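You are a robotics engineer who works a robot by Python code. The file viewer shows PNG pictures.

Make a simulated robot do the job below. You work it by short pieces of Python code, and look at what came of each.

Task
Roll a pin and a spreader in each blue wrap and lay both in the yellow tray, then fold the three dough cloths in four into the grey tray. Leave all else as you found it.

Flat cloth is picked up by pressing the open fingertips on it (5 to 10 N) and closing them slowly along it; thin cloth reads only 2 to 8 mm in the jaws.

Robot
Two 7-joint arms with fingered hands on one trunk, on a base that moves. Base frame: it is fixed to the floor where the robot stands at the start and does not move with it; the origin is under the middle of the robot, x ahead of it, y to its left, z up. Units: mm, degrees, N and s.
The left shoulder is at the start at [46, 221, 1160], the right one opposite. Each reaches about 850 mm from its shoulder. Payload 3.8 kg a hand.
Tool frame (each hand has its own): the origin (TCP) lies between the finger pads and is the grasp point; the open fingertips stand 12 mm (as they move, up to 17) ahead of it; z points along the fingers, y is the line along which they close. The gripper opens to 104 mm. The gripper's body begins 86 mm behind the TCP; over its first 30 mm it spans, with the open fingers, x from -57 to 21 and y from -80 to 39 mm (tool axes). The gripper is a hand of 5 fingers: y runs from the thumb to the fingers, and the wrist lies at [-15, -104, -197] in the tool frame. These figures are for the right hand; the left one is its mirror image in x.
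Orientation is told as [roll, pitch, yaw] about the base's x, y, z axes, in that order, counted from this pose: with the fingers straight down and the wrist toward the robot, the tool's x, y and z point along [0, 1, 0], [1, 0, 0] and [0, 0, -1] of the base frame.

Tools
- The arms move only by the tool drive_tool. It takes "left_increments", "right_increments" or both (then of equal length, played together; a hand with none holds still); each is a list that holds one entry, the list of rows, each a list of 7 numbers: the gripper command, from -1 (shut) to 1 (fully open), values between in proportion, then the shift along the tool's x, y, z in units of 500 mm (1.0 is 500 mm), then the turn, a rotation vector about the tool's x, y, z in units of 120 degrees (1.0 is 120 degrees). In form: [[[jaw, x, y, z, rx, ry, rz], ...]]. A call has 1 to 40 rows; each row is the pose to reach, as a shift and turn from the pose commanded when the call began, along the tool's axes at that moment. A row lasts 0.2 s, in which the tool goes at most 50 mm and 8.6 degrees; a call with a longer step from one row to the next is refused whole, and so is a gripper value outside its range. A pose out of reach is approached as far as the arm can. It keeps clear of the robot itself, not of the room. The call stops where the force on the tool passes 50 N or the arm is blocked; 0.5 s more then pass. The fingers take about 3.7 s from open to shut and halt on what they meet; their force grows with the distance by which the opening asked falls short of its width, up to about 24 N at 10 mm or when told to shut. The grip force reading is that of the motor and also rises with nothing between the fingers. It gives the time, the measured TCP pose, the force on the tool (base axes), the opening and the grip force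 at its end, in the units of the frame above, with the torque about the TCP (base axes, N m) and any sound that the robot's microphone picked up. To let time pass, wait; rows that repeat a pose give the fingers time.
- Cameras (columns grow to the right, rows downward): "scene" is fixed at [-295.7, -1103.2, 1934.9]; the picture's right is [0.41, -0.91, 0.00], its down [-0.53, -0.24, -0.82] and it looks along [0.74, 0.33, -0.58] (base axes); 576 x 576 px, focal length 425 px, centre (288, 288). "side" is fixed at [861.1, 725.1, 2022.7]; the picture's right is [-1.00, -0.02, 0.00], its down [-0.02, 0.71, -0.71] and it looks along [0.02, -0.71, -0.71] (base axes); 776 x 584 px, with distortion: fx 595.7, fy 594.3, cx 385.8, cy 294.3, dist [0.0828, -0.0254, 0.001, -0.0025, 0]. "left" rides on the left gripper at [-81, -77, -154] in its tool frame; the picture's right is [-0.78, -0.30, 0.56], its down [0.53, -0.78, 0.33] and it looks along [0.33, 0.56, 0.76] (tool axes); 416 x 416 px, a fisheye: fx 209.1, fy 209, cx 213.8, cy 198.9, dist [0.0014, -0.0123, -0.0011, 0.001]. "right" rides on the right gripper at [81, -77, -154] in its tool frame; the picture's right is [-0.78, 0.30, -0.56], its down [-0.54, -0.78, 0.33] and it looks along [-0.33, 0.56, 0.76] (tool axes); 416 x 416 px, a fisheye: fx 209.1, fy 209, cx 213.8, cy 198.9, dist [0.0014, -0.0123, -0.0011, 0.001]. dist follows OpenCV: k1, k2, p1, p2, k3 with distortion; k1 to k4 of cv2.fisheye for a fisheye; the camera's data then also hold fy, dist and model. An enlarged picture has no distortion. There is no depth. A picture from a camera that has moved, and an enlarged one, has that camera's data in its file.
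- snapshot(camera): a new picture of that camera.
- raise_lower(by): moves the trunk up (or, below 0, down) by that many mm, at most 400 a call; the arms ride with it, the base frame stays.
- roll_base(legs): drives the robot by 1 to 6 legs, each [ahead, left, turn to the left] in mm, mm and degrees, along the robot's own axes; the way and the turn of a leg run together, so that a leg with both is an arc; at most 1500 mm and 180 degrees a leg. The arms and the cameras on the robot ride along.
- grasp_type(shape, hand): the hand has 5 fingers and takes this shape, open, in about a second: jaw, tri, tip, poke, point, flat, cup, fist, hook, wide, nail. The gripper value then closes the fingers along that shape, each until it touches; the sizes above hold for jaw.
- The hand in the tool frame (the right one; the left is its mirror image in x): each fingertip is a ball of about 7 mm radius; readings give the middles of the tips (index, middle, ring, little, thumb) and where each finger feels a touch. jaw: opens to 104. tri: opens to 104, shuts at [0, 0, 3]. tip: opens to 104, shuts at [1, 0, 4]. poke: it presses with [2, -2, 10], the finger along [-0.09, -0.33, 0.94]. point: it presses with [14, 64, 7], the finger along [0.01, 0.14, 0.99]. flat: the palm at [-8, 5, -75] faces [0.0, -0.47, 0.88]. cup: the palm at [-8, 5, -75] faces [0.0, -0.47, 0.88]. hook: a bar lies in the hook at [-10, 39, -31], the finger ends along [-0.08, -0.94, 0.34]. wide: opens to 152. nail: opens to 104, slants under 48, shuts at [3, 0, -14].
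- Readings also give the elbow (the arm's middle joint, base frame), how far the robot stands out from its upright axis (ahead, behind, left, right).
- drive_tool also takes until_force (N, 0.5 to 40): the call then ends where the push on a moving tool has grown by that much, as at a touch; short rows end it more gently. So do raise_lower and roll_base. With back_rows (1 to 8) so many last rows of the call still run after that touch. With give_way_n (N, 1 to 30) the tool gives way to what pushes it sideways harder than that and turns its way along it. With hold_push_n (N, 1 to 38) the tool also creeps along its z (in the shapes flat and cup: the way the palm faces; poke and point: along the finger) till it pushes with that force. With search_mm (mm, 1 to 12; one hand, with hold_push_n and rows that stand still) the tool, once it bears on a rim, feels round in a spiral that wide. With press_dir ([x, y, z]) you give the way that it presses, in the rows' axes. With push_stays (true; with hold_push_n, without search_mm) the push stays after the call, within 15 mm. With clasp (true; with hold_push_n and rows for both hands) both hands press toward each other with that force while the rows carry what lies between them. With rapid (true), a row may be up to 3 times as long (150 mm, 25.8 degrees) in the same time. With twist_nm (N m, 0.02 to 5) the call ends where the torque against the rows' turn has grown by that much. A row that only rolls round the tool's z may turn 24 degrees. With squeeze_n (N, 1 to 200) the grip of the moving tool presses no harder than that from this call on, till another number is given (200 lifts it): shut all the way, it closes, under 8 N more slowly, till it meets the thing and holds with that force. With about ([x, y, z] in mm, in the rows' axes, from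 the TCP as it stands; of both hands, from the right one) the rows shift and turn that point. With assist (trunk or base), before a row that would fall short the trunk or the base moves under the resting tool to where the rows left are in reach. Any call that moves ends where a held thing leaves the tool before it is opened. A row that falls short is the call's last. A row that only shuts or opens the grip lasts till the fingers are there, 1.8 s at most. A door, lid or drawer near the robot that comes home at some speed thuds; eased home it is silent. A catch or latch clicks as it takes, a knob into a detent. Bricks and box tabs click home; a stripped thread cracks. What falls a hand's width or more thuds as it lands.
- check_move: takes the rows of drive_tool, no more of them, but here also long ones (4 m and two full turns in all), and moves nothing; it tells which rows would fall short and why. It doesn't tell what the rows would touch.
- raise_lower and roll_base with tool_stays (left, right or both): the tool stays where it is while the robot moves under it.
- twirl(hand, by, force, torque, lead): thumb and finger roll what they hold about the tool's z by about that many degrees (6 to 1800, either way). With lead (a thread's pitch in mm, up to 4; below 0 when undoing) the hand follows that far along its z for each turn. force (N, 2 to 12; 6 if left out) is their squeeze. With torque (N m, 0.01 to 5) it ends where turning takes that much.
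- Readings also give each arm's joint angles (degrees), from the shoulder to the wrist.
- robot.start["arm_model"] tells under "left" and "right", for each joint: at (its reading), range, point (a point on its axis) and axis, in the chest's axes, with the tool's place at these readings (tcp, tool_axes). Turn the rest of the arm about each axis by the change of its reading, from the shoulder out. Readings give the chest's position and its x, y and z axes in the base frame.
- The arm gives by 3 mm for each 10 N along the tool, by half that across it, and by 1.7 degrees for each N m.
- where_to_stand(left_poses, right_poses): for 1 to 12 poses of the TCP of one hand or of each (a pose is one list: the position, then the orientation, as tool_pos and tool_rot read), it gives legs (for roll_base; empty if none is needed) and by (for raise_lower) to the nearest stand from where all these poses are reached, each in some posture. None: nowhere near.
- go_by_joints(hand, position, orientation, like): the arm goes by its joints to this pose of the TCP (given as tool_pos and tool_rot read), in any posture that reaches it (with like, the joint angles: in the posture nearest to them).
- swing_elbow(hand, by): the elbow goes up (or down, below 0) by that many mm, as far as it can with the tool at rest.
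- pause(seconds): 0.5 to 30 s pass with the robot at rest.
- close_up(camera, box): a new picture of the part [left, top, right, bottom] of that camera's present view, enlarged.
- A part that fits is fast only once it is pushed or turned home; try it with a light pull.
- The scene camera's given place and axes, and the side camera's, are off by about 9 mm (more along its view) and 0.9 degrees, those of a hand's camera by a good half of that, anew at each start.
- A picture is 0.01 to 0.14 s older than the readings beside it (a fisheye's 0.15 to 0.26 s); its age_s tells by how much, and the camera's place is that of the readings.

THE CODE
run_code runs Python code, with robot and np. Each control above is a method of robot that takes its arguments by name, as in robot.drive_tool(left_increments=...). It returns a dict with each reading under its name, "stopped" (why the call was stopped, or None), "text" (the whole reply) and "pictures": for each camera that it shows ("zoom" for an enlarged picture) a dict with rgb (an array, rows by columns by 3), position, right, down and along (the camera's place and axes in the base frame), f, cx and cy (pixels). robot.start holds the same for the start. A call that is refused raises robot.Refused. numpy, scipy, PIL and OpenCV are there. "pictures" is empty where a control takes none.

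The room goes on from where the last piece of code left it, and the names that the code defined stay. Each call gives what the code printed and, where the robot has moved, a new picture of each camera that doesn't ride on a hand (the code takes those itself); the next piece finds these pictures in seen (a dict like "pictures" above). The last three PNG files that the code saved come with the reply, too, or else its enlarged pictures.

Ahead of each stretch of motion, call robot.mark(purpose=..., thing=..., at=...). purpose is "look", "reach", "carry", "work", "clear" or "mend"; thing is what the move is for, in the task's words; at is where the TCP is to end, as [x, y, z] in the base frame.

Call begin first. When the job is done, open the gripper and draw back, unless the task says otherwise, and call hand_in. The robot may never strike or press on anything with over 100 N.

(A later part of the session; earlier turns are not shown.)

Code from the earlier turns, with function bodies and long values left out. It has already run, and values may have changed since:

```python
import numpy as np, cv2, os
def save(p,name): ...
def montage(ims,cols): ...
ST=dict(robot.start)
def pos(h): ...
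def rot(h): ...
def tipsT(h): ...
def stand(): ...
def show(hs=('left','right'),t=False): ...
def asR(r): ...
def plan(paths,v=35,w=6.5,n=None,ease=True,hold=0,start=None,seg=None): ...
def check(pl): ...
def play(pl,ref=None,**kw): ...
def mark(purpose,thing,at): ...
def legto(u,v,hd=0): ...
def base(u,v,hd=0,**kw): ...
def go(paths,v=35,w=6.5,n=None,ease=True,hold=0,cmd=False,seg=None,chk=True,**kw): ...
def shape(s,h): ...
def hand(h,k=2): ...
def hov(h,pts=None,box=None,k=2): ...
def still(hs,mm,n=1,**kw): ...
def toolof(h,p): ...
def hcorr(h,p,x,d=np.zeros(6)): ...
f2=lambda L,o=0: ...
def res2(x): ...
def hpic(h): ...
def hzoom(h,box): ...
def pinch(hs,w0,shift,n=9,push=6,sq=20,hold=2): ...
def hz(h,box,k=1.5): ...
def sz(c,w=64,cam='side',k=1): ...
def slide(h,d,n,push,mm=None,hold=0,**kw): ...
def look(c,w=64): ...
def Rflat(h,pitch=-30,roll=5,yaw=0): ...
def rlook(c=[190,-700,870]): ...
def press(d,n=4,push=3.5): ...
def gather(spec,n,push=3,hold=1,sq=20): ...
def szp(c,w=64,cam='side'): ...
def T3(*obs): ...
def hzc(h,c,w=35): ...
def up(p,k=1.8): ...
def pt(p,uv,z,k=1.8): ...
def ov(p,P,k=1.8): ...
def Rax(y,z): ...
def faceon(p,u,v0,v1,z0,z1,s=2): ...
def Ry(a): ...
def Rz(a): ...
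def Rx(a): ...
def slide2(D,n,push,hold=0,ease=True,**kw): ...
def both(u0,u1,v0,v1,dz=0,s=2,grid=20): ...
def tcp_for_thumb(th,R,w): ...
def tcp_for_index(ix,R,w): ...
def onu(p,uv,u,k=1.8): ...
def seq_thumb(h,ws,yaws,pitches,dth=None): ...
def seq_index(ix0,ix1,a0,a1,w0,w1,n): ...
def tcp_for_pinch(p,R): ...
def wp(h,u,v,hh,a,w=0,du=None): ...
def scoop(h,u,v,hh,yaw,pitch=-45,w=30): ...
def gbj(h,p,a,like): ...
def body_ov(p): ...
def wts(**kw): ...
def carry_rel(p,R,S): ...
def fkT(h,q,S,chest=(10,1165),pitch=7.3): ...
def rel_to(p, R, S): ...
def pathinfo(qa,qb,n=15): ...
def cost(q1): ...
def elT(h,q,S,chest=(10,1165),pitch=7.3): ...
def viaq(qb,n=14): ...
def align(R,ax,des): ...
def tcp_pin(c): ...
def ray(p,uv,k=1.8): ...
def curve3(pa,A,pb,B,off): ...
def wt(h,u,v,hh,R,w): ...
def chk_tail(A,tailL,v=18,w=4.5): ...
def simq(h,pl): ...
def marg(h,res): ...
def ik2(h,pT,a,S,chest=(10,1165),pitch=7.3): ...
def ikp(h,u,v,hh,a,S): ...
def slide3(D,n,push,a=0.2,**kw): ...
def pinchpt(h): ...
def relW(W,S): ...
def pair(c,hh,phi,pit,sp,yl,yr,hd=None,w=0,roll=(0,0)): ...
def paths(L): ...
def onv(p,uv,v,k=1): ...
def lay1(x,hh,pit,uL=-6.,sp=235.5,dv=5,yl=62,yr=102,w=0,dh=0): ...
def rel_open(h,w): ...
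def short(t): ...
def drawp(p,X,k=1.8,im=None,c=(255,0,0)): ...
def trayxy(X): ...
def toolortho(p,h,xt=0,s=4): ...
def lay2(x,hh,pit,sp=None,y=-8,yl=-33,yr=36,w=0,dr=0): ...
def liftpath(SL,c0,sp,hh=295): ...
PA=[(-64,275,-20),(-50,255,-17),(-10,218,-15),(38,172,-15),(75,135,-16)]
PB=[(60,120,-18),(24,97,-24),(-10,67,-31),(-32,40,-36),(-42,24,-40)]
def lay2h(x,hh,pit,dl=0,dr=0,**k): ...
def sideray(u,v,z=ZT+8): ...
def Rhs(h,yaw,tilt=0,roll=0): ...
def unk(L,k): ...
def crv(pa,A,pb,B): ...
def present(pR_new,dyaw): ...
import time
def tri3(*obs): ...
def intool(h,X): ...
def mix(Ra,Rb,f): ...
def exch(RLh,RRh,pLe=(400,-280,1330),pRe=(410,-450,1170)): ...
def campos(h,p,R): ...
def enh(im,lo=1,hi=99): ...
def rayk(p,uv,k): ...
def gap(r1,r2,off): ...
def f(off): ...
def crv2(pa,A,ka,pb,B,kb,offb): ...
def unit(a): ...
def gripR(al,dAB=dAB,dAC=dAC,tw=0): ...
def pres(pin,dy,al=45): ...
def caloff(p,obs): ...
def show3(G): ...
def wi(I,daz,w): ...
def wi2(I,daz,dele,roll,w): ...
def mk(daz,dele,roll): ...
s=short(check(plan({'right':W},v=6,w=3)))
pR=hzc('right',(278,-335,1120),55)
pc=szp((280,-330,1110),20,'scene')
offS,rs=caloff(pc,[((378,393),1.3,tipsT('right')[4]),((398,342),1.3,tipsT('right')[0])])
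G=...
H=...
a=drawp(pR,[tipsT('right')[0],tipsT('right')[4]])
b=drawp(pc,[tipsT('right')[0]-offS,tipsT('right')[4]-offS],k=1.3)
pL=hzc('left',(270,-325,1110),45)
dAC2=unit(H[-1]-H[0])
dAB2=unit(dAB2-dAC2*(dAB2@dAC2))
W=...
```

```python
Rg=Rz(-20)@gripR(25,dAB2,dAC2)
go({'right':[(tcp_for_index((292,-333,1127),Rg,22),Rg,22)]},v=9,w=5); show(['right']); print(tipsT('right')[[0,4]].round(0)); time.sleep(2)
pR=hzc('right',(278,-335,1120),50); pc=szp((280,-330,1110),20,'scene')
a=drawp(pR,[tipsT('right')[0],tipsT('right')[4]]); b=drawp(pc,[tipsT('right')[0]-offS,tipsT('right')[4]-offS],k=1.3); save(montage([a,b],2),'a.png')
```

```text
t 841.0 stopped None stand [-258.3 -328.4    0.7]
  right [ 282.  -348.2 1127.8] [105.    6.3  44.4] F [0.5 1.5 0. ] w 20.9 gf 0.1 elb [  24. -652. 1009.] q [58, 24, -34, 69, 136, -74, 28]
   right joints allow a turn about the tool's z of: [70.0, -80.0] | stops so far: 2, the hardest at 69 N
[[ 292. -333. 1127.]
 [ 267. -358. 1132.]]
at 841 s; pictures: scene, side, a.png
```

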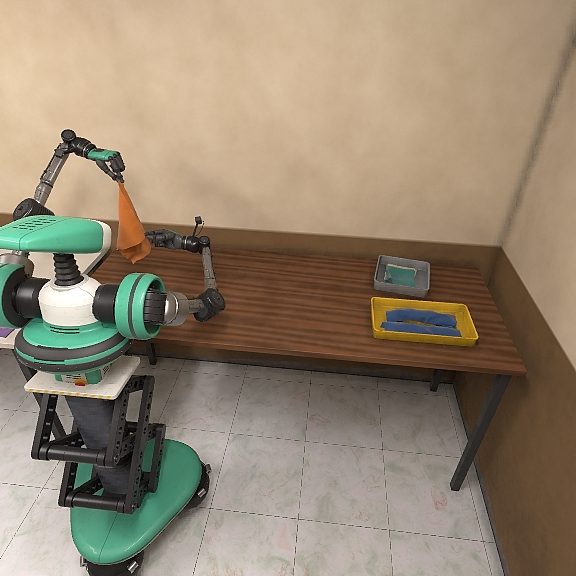

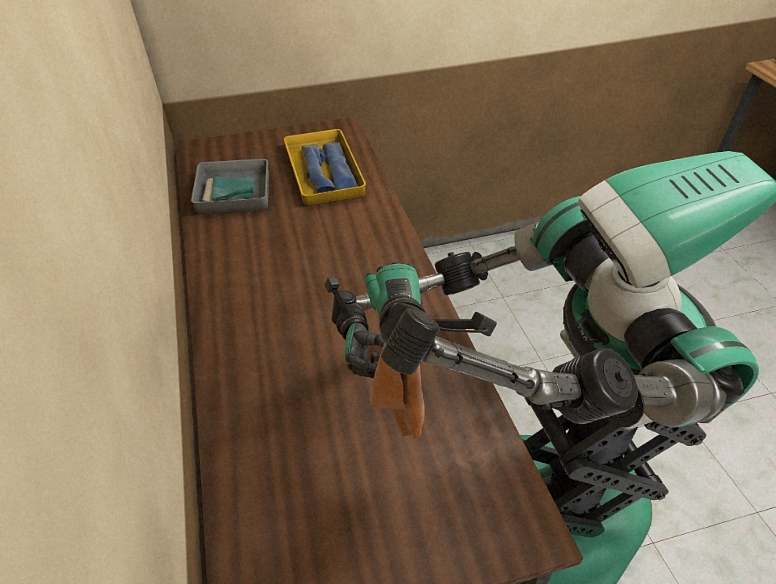

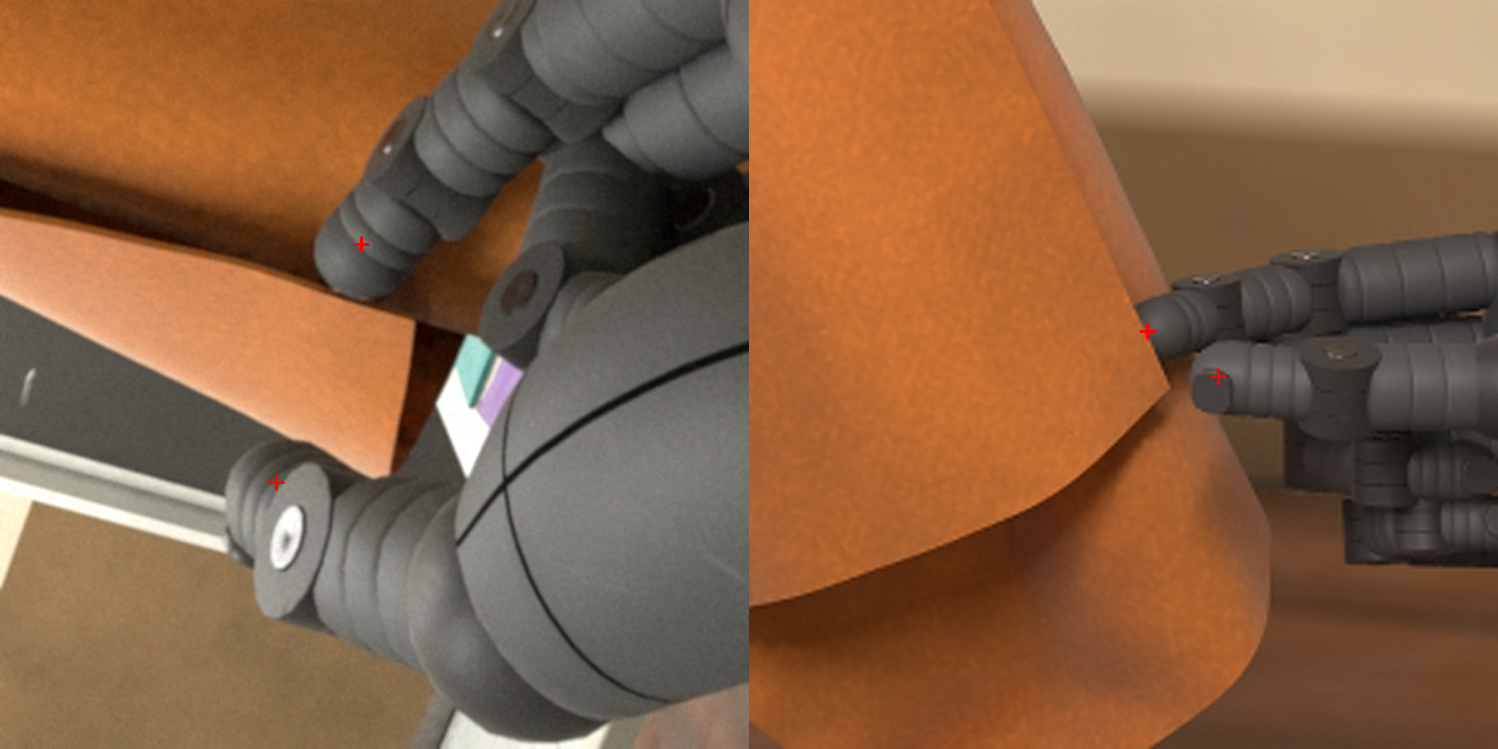

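```python
offS,rs=caloff(pc,[((472,374),1.3,tipsT('right')[4]),((415,328),1.3,tipsT('right')[0])]); print(offS.round(1),rs)
G=crv2(pR,[(415,322),(411,365),(403,420),(392,470)],1.8,pc,[(421,387),(380,428),(330,475),(260,520),(150,562),(10,603)],1.3,offS); show3(G)
H=crv2(pR,[(415,322),(330,291),(230,258),(60,220)],1.8,pc,[(421,387),(385,310),(335,205),(285,100),(240,0)],1.3,offS); show3(H)
a=unit(G[2]-G[0]); c=unit(H[2]-H[0]); P=G[0]+15*a+15*c; n=unit(np.cross(a,c)); print('pinch target',intool('right',P),'normal',(rot('right').T@n).round(2))
```

```text
[-10.4  -3.5  13.8] [ 0.6 -1.1  0.1 -0.6  1.1 -0.  -0.2 -0.1  0.3]
(415, 322) [ 285. -335. 1117.] 0.1
(411, 365) [ 277. -331. 1113.] 0.1
(403, 420) [ 266. -326. 1109.] 0.1
(392, 470) [ 254. -316. 1104.] 0.0
   tool [-11.5  12.1   4.3]
   tool [-17.1   9.8  11.4]
   tool [-24.3   6.4  21.3]
   tool [-33.3   4.6  35.2]
(415, 322) [ 285. -336. 1117.] 0.2
(330, 291) [ 284. -333. 1129.] 0.1
(230, 258) [ 283. -331. 1143.] 0.1
(60, 220) [ 279. -327. 1167.] 0.7
   tool [-11.1  11.8   3.7]
   tool [ 0.1 11.9  9.1]
   tool [13.2 11.5 15.6]
   tool [34.6  8.5 26.7]
pinch target [-6.8  8.1 22.5] normal [-0.11  0.96  0.24]
at 841 s; pictures: none, as the robot has not moved
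```

```python
R=rot('right'); p0=pos('right'); Ptg=P.copy()
go({'right':[(p0+R@[-1,4.5,3],None,22),(p0+R@[-6.8,2.5,18.5],None,22)]},v=6,n=6); show(['right']); time.sleep(1)
pR=hzc('right',Ptg,50); pc=szp((280,-330,1110),20,'scene')
offS,rs=caloff(pc,[((472,374),1.3,p0+R@[0,-18,3.5])]) if False else (offS,0)
a=drawp(pR,[tipsT('right')[0],tipsT('right')[4]]); b=drawp(pc,[tipsT('right')[0]-offS,tipsT('right')[4]-offS],k=1.3); save(montage([a,b],2),'a.png')
```

```text
t 842.7 stopped None stand [-258.3 -328.4    0.7]
  right [ 269.3 -332.5 1125.5] [105.    6.4  44.3] F [0.8 1.2 0.1] w 20.9 gf 0.1 elb [  18. -653. 1001.] q [56, 24, -34, 73, 135, -71, 29]
   right joints allow a turn about the tool's z of: [80.0, -80.0] | stops so far: 2, the hardest at 69 N
at 844 s; pictures: scene, side, a.png
```

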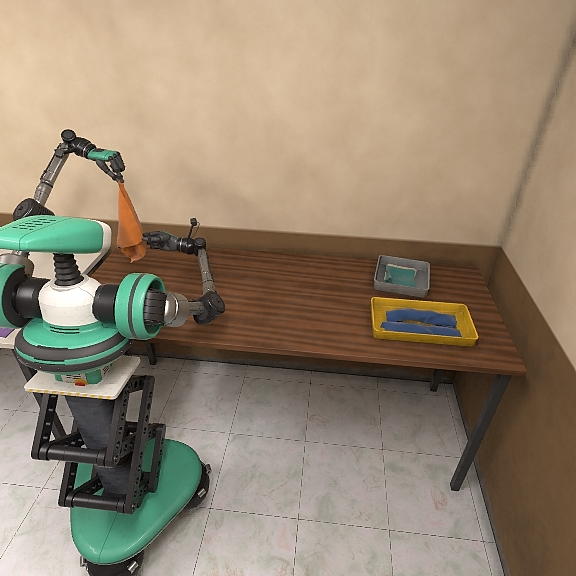

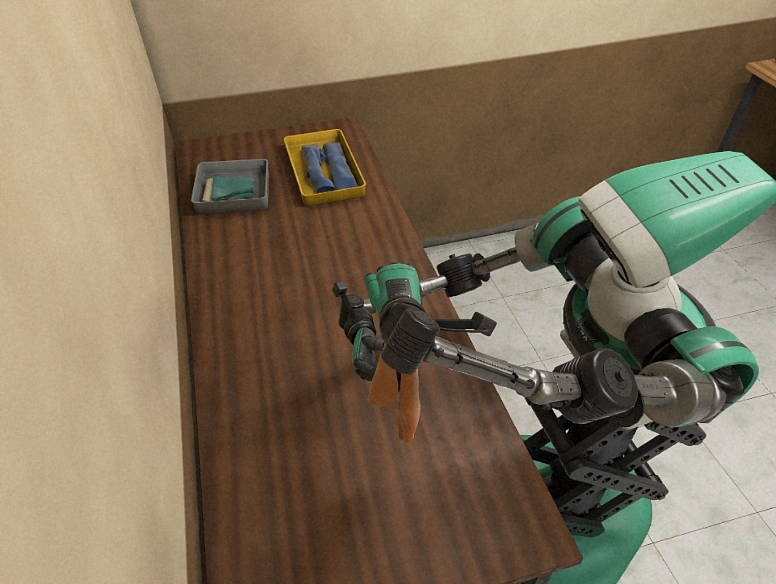

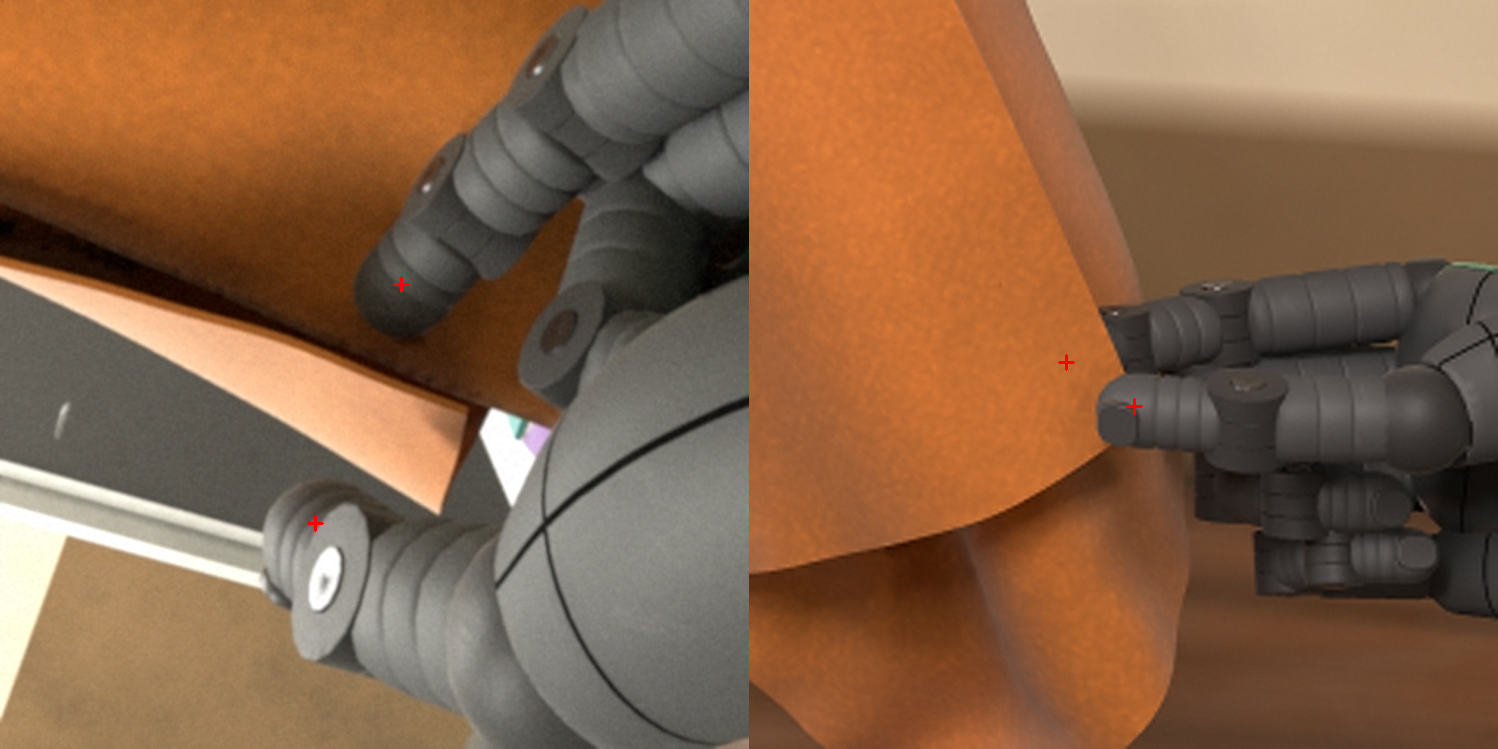

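```python
offS,rs=caloff(pc,[((380,408),1.3,tipsT('right')[4])]); print(offS.round(1))
G=crv2(pR,[(468,410),(455,460),(443,510)],1.8,pc,[(400,412),(392,421),(360,446),(280,503),(200,532),(100,555)],1.3,offS); show3(G)
H=crv2(pR,[(468,410),(380,372),(280,335),(100,290)],1.8,pc,[(400,440),(392,421),(375,372),(352,315),(290,170),(210,0)],1.3,offS); show3(H)
A0=0.5*(G[0]+H[0]); a=unit(G[2]-G[0]); c=unit(H[2]-H[0]); P=A0+14*a+14*c; d=intool('right',P)-[0,-1,3.5]; print('shift',d.round(1))
```

```text
[2.8 2.1 6.6]
(468, 410) [ 271. -333. 1114.] 0.0
(455, 460) [ 261. -326. 1111.] 0.1
(443, 510) [ 250. -319. 1107.] 0.6
   tool [-10.5   2.4  -4.3]
   tool [-17.2   0.3   6.2]
   tool [-24.5  -2.   17.5]
(468, 410) [ 272. -336. 1115.] 0.1
(380, 372) [ 273. -334. 1127.] 0.3
(280, 335) [ 272. -332. 1141.] 0.4
(100, 290) [ 269. -329. 1164.] 0.5
   tool [-8.8  0.9 -7. ]
   tool [ 2.6  1.2 -2.8]
   tool [15.1  1.   2.5]
   tool [36.1 -1.6 12.6]
shift [-4.1  0.4  7.6]
at 844 s; pictures: none, as the robot has not moved
```

```python
R=rot('right'); p0=pos('right'); d=np.array([-3.5,0.5,7.5])
go({'right':[(p0+R@(d+[0,-3,0]),None,14),(p0+R@d,None,0)]},n=6,ease=False,hold=2,squeeze_n=5); show(['left','right'])
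pR=hzc('right',pos('right'),50); pc=szp((275,-330,1110),20,'scene')
save(montage([up(pR),up(pc,1.3)],2),'a.png')
print(np.linalg.norm(pinchpt('right')-pinchpt('left')))
```

```text
t 846.9 stopped None stand [-258.3 -328.4    0.7]
  left [ 285.3 -289.4 1338.1] [ -0.4 -28.1 -99.9] F [-0.4 -0.5 -0.5] w 0.0 gf 4.8 elb [  52.  -82. 1294.] q [122, 10, -67, 22, 141, -102, -59]
  right [ 263.8 -326.4 1123.3] [105.    6.4  44.3] F [0.4 1.4 0.1] w 1.1 gf 4.6 elb [  16. -656. 1000.] q [56, 25, -36, 75, 136, -69, 28]
   left_mean force: [-0.27, -0.63, -0.38] | right_mean force: [0.04, 1.52, 0.14] | right joints allow a turn about the tool's z of: [80.0, -90.0] | stops so far: 2, the hardest at 69 N
214.40174431041046
at 847 s; pictures: scene, side, a.png
```

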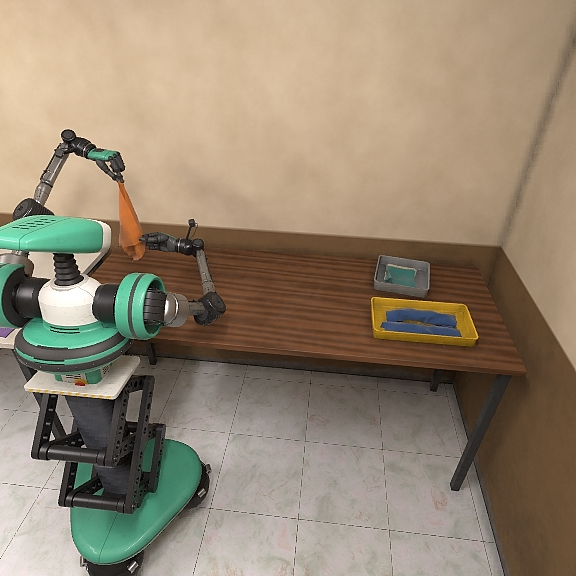

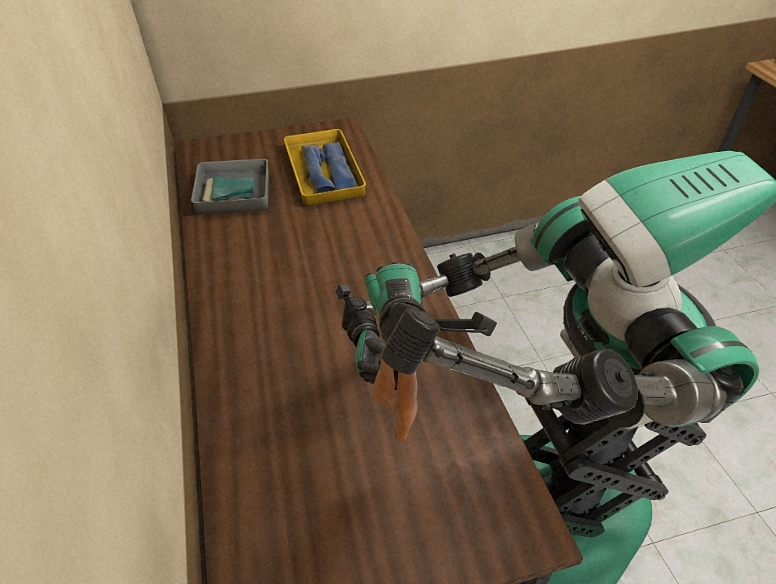

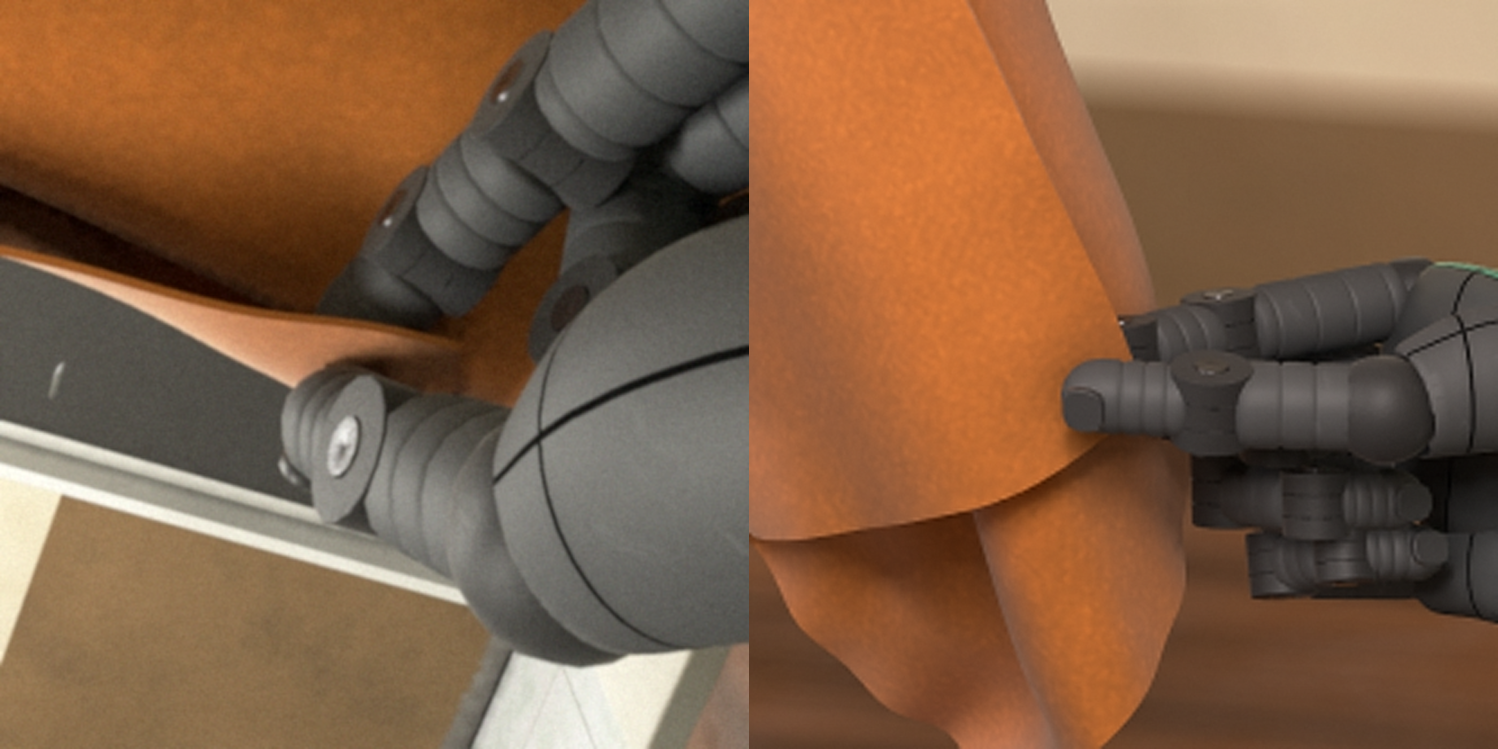

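```python
vp=-640; SL=(-368,vp-398,55)
cs,_=carry_rel((100,vp-85,0),(0,0,0),SL); ph=90-SL[2]+stand()[2]
E=pair(cs[:2],285,ph,-22,212,-28,14); print(E['left'][0].round(0),E['right'][0].round(0))
RL0,RR0=rot('left'),rot('right')
def spread(fl=(0.35,0.7),fr=(0.35,0.7)):
    return {'left':[(np.array([278,-300,1305.]),mix(RL0,E['left'][1],fl[0]),0),(np.array([255,-350,1225.]),mix(RL0,E['left'][1],fl[1]),0),E['left']],
        'right':[(np.array([285,-400,1135.]),mix(RR0,E['right'][1],fr[0]),0),(np.array([312,-510,1140.]),mix(RR0,E['right'][1],fr[1]),0),E['right']]}
A=spread(); pl=plan(A,v=22,w=6); print(len(pl['left']),[round(float(np.linalg.norm(a[0]-b[0]))) for a,b in zip(pl['left'],pl['right'])])
print([round(float(np.linalg.norm(campos('left',*a[:2])-campos('right',*b[:2])))) for a,b in zip(pl['left'],pl['right'])])
print(short(check(pl)))
kw=dict(uL=-5.,sp=222.)
B={h:A[h]+relW([lay1(*p,**kw)[h] for p in PA+PB],SL) for h in A}; print(short(check(plan(B))))
```

```text
[ 207. -439. 1132.] [ 339. -612. 1137.]
21 [218, 216, 212, 208, 204, 200, 198, 196, 194, 191, 189, 188, 189, 191, 193, 196, 200, 205, 210, 215, 217]
[459, 453, 443, 433, 421, 409, 395, 381, 365, 348, 329, 310, 289, 269, 251, 233, 214, 195, 177, 164, 159]
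['ok']
['ok']
at 848 s; pictures: scene, side
```

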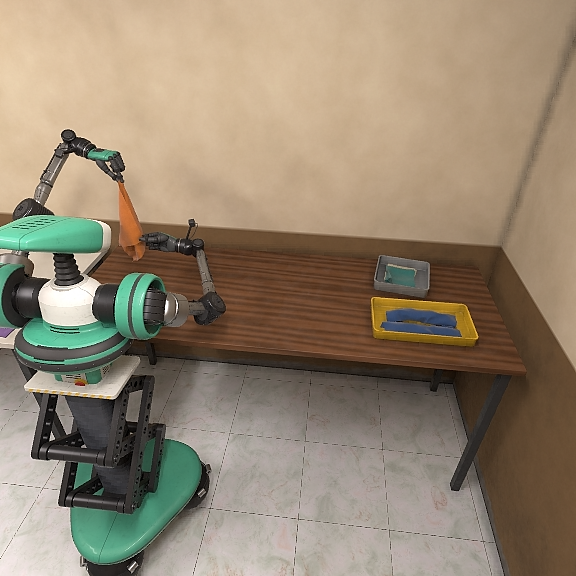

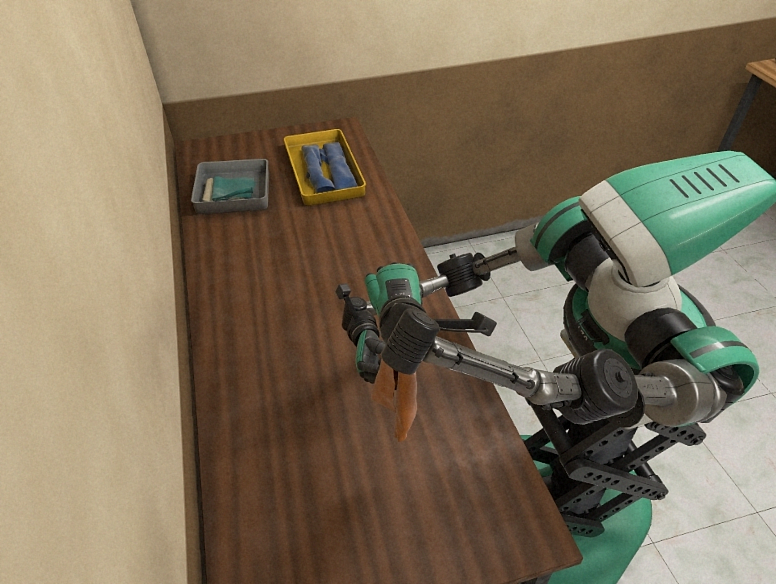

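```python
mark('carry','orange dough cloth (spread, to its first fold)',(-9,vp-85,1128))
play(pl,squeeze_n=5); show(['left','right']); time.sleep(2)
c=0.5*(pinchpt('left')+pinchpt('right'))-[0,0,120]
ps=szp(c,110); pc=szp(c,70,'scene')
save(montage([ps['rgb'],pc['rgb']],2),'a.png')
pL=hpic('left'); pR=hpic('right'); save(montage([up(pL),up(pR)],2),'b.png')
```

```text
t 852.3 stopped None stand [-258.3 -328.4    0.7]
  left [ 207.5 -439.  1131.9] [  0.3 -22.3   7.8] F [ 0.  -0.5 -0.6] w 0.0 gf 4.6 elb [   8. -131. 1358.] q [141, 1, -104, 103, 73, -87, 109]
  right [ 339.5 -611.9 1138.2] [ -0.4 -22.   50.1] F [ 0.4  0.5 -0.1] w 1.1 gf 5.3 elb [ -37. -784. 1107.] q [70, 56, -29, 83, 100, -74, -32]
   left joints allow a turn about the tool's z of: [200.0, -80.0] | right joints allow a turn about the tool's z of: [200.0, -60.0] | stops so far: 2, the hardest at 69 N
at 855 s; pictures: scene, side, a.png, b.png
```

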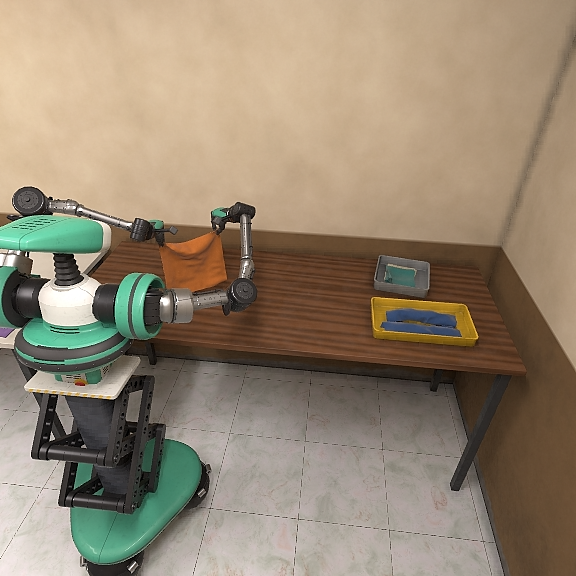

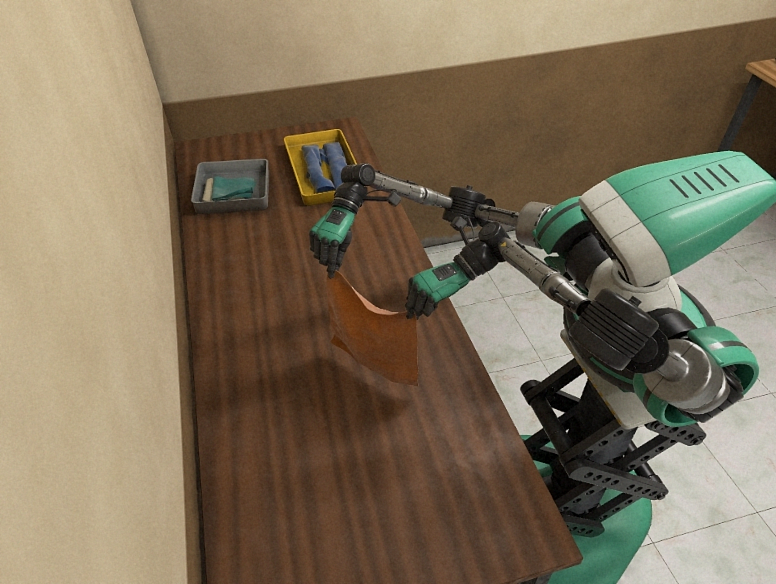

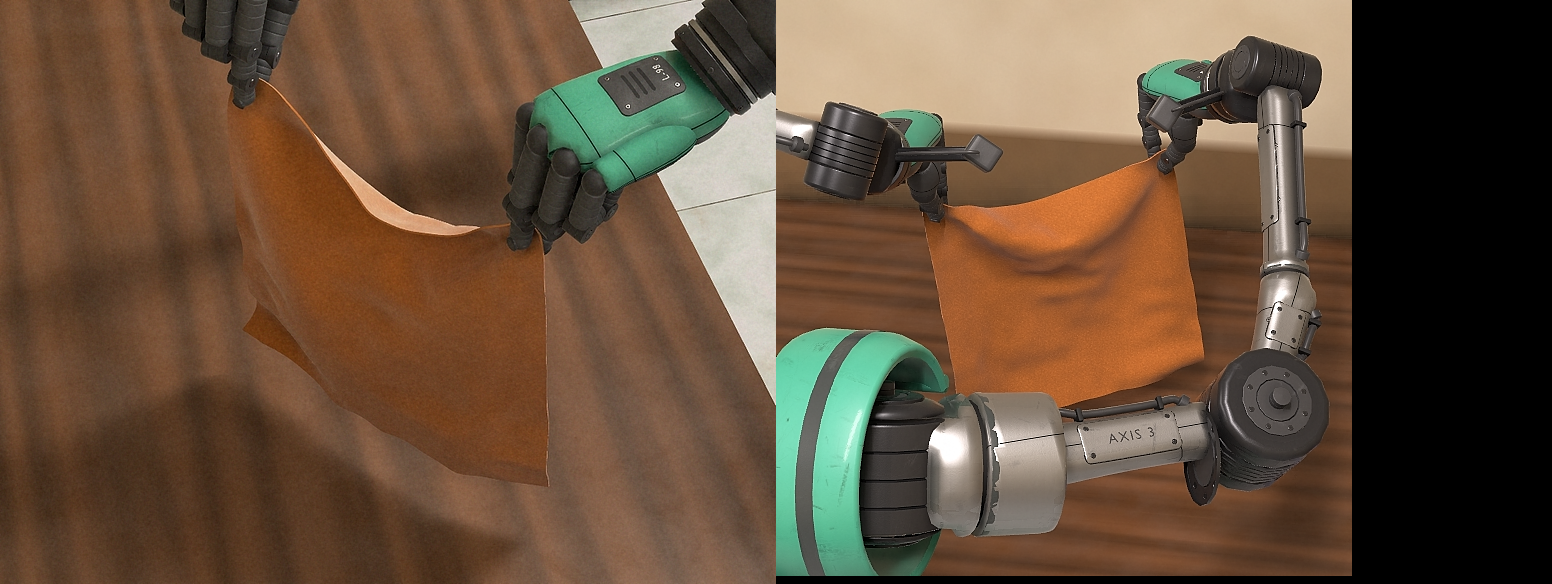

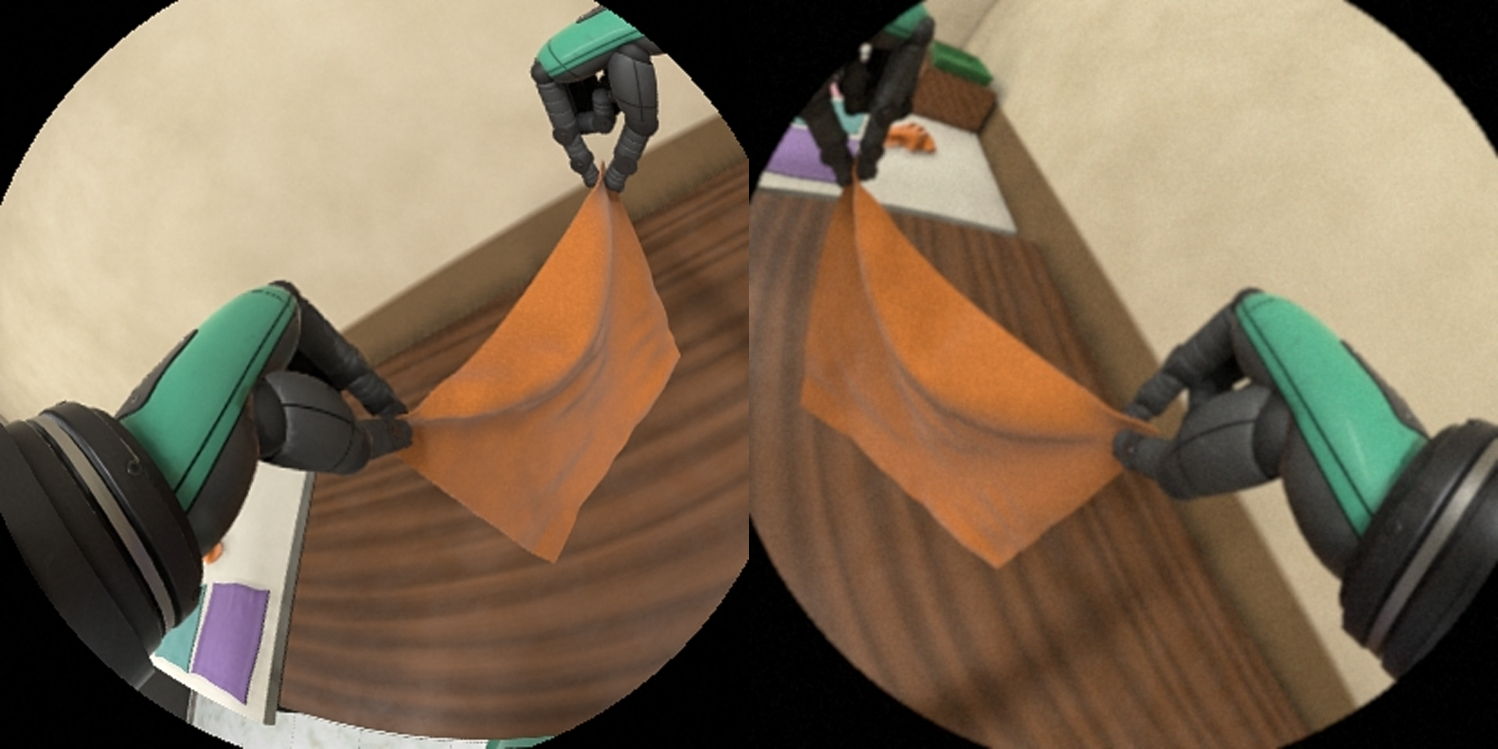

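```python
BL,e1=tri3((ps,(549,486),1),(pL,(555,563),1.8)); BR,e2=tri3((ps,(243,329),1),(pc,(428,360),1)); BR2,e3=tri3((ps,(243,329),1),(pL,(680,355),1.8))
print(BL.round(0),e1,BR.round(0),e2,BR2.round(0),e3,'width',np.linalg.norm(BL-BR2).round(0),np.linalg.norm(BL-BR).round(0))
TE=crv2(ps,[(262,80),(290,108),(320,143),(350,185),(380,218),(420,232),(460,233),(505,225)],1,pc,[(385,152),(350,165),(310,181),(270,195),(230,204),(195,207),(168,205),(150,205)],1,np.zeros(3))
print('top edge',np.linalg.norm(np.diff(TE,axis=0),axis=1).sum().round(0),'chord',np.linalg.norm(TE[0]-TE[-1]).round(0))
print(pinchpt('left').round(0),pinchpt('right').round(0))
```

```text
[ 185. -441.  880.] [2.4, 2.4] [ 355. -636.  881.] [1.5, 1.5] [ 353. -646.  868.] [0.3, 0.3] width 265.0 258.0
(262, 80) [ 329. -610. 1138.] 0.2
(290, 108) [ 317. -587. 1132.] 0.8
(320, 143) [ 305. -560. 1123.] 0.4
(350, 185) [ 294. -529. 1114.] 0.5
(380, 218) [ 283. -503. 1108.] 0.9
(420, 232) [ 263. -482. 1110.] 0.2
(460, 233) [ 243. -468. 1118.] 0.5
(505, 225) [ 219. -455. 1131.] 0.1
top edge 206.0 chord 191.0
[ 208. -439. 1128.] [ 340. -612. 1135.]
at 855 s; pictures: none, as the robot has not moved
```

```python
base(*SL); show(['left','right']); print(pinchpt('left').round(1),pinchpt('right').round(1)); time.sleep(1.5)
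ps=szp((110,vp-85,990),110); pc=szp((110,vp-85,990),100,'scene')
save(montage([ps['rgb'],pc['rgb']],2),'a.png')
pL=hpic('left'); pR=hpic('right')
save(montage([up(pL,1.8),up(pR,1.8)],2),'b.png')
```

```text
t 860.5 stopped None stand [ -351.1 -1045.1    56. ]
  left [   0.3 -728.  1131.9] [  0.3 -22.3  63.2] F [-0.1 -0.4 -0.6] w 0.0 gf 5.4 elb [-367. -718. 1358.] q [141, 1, -104, 103, 73, -87, 109]
  right [ 217.2 -717.3 1138.3] [ -0.4 -22.  105.5] F [ 0.2  0.4 -0.2] w 0.7 gf 5.2 elb [  146. -1124.  1107.] q [70, 56, -29, 83, 100, -74, -32]
   stops so far: 2, the hardest at 69 N | cut short: leg 1
[   0.5 -727.6 1128.3] [ 217.1 -716.9 1134.7]
at 861 s; pictures: scene, side, a.png, b.png
```

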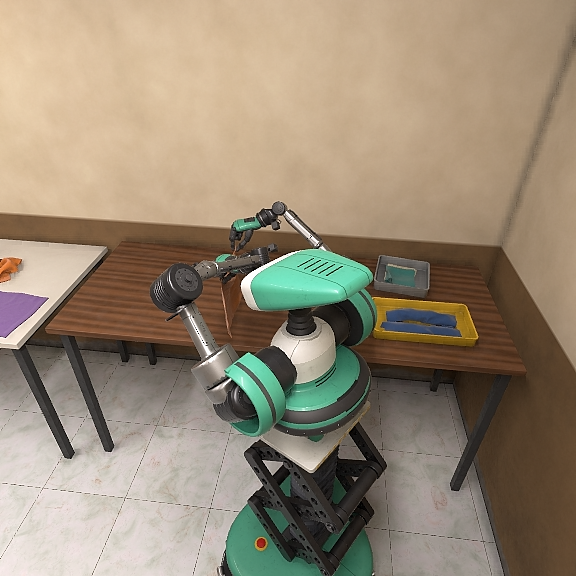

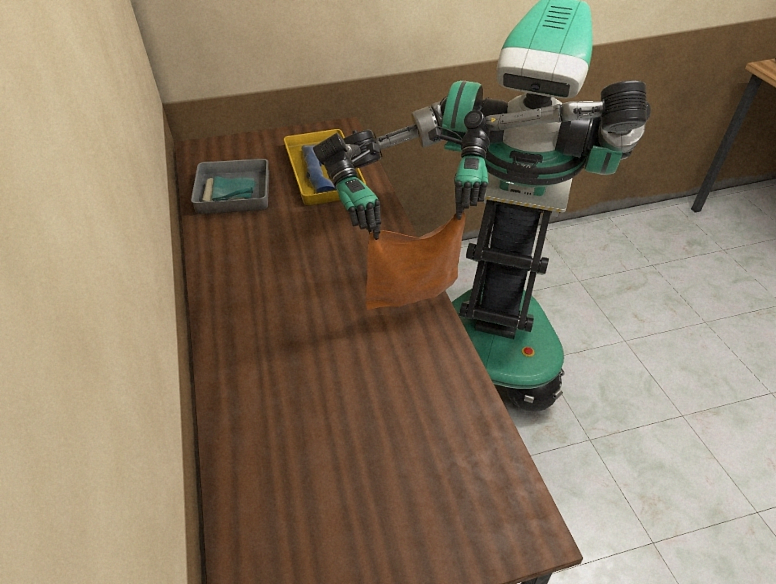

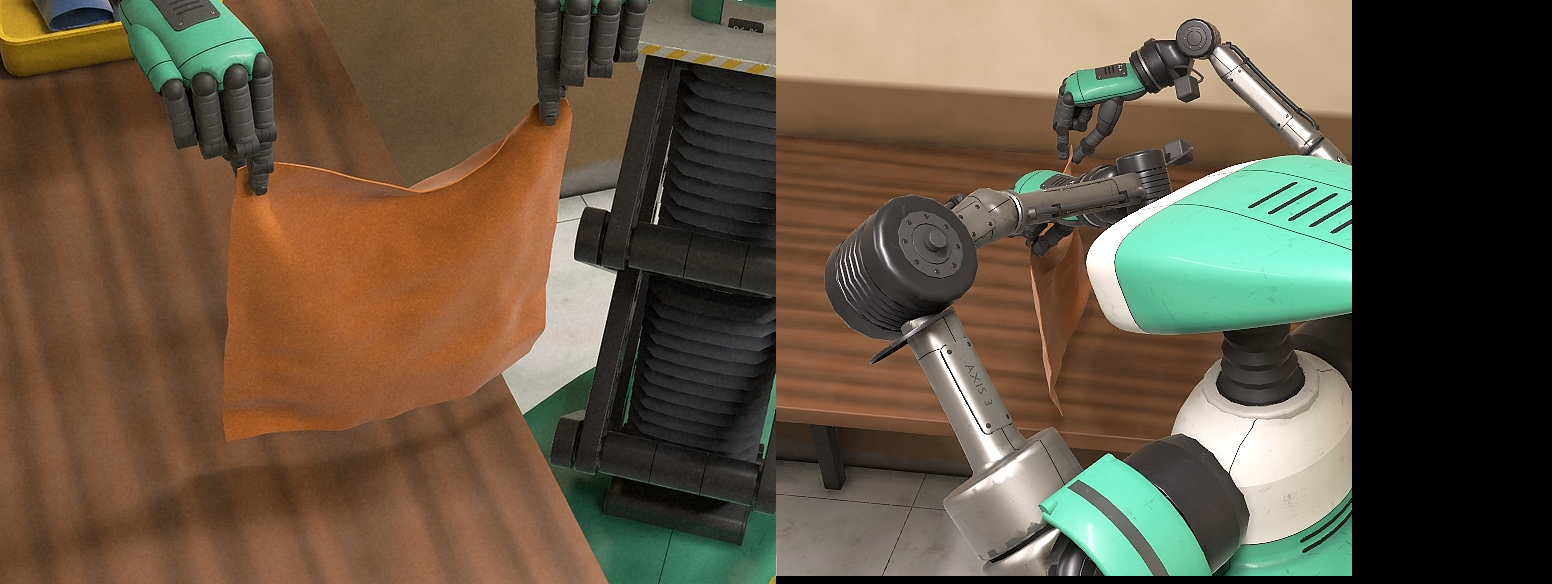

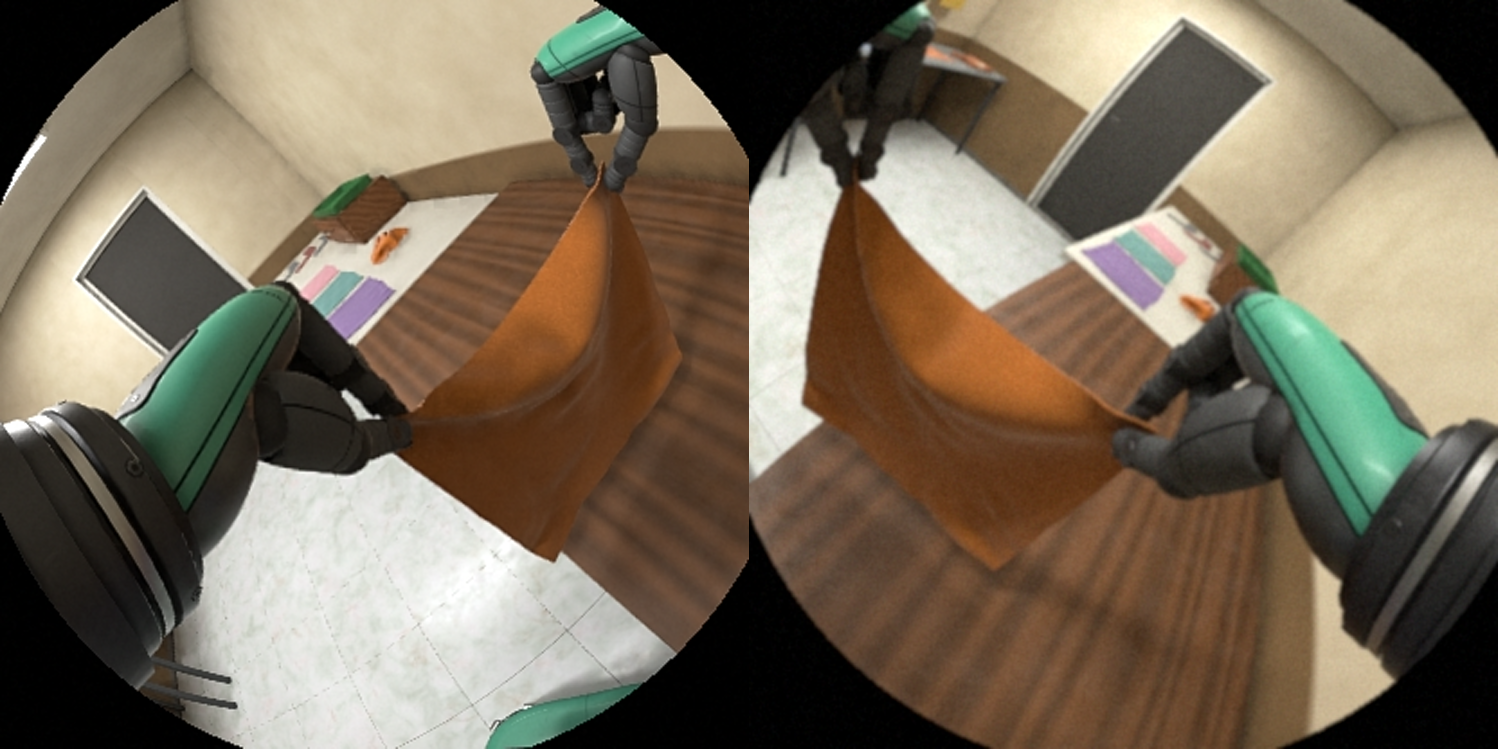

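```python
print(ST['text'][:600]); print('...'); print(ST['text'][-700:]); print(legto(*SL))
BL,e1=tri3((ps,(546,330),1),(pc,(286,416),1)); BL2,e3=tri3((pc,(286,416),1),(pL,(555,561),1.8)); BR,e2=tri3((ps,(227,442),1),(pR,(245,570),1.8))
print(BL.round(0),e1,BL2.round(0),e3,BR.round(0),e2)
for v in(-728,): print('TL',onv(ps,(570,102),v),'pinchL',onv(ps,(550,118),v),'TR',onv(ps,(237,168),-722),'pinchR',onv(ps,(259,184),-722))
```

```text
time_s: 860.5
left_tool_pos: [707.7, -448.5, 1131.9]
left_tool_rot: [0.3, -22.3, 80.4]
left_wrist_force: [0.0, -0.4, -0.6]
left_ft_torque: [0.08, -0.04, -0.01]
left_width: 0.0
left_finger_force: 5.4
left_shape: tip
left_fingertips: [[-1.8, 3.4, 3.2], [9.6, -3.3, -57.1], [25.1, -5.2, -64.1], [37.7, -6.2, -69.9], [1.5, -8.4, 3.8]]
left_joint angles: [140.6, 0.8, -103.7, 102.7, 73.1, -86.6, 108.7]
left_elbow: [354.0, -546.9, 1358.0]
right_tool_pos: [911.8, -374.3, 1138.3]
right_tool_rot: [-0.4, -22.0, 122.7]
right_wrist_force: [0.1, 0.5, -0.2]
right_ft_torque: [-0.04, 0.04, 0.05]
right_width: 0.7
...
tool_rot: [-0.4, -22.0, 122.7]
right_wrist_force: [0.1, 0.5, -0.2]
right_ft_torque: [-0.04, 0.04, 0.05]
right_width: 0.7
right_finger_force: 5.2
right_shape: tip
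right_fingertips: [[0.5, 6.6, 4.1], [-8.8, -2.8, -56.5], [-24.5, -4.6, -63.8], [-37.4, -5.9, -68.5], [1.0, -8.2, 3.2]]
right_joint angles: [70.5, 56.4, -29.2, 83.2, 100.2, -74.2, -31.9]
right_elbow: [964.1, -783.8, 1107.1]
trunk travel left (down, up): [-239.0, 217.0]
robot x, y, heading: [465.5, -855.2, 73.2]
stands out: [630.0, 390.0, 360.0, 530.0]
chest position: [467.6, -849.6, 1166.7]
chest axes: [[0.287, 0.9498, -0.1248], [-0.9572, 0.2893, 0.0004], [0.0365, 0.1193, 0.9922]]
stops so far: 2, the hardest at 69 N
cut short: leg 1
[-3.6976203388022273, 17.958901748886873, -1.0400000000000063]
[ -29. -747.  897.] [0.8, 0.8] [ -13. -744.  880.] [2.2, 2.2] [ 243. -720.  877.] [4.3, 4.3]
TL [ -18. -728.  293.] pinchL [  -5. -728.  283.] TR [ 223. -722.  295.] pinchR [ 208. -722.  277.]
at 861 s; pictures: none, as the robot has not moved
```

```python
mark('work','orange dough cloth (first fold)',(-5,vp-50,860))
go(paths([lay1(-92,276,-21,uL=-4,sp=236,dv=7,yr=104)]),v=10); show(['left','right']); time.sleep(1.5)
ps=szp((110,vp-85,990),110); pc=szp((110,vp-85,990),100,'scene')
save(montage([ps['rgb'],pc['rgb']],2),'a.png')
pL=hpic('left'); pR=hpic('right')
save(montage([up(pL,1.8),up(pR,1.8)],2),'b.png')
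```

```text
t 862.3 stopped None stand [ -351.2 -1045.1    56. ]
  left [  -4.2 -732.2 1122.5] [ -0.1 -20.8  61.9] F [ 0.7 -0.3 -0.9] w 0.0 gf 4.9 elb [-371. -711. 1355.] q [140, 2, -103, 105, 73, -86, 109]
  right [ 231.9 -724.8 1127.8] [ -0.2 -21.2 104.1] F [-0.3  0.1  0. ] w 0.7 gf 4.9 elb [  146. -1130.  1106.] q [69, 58, -29, 82, 100, -74, -33]
   left joints allow a turn about the tool's z of: [210.0, -90.0] | right joints allow a turn about the tool's z of: [190.0, -60.0] | stops so far: 2, the hardest at 69 N
at 864 s; pictures: scene, side, a.png, b.png
```

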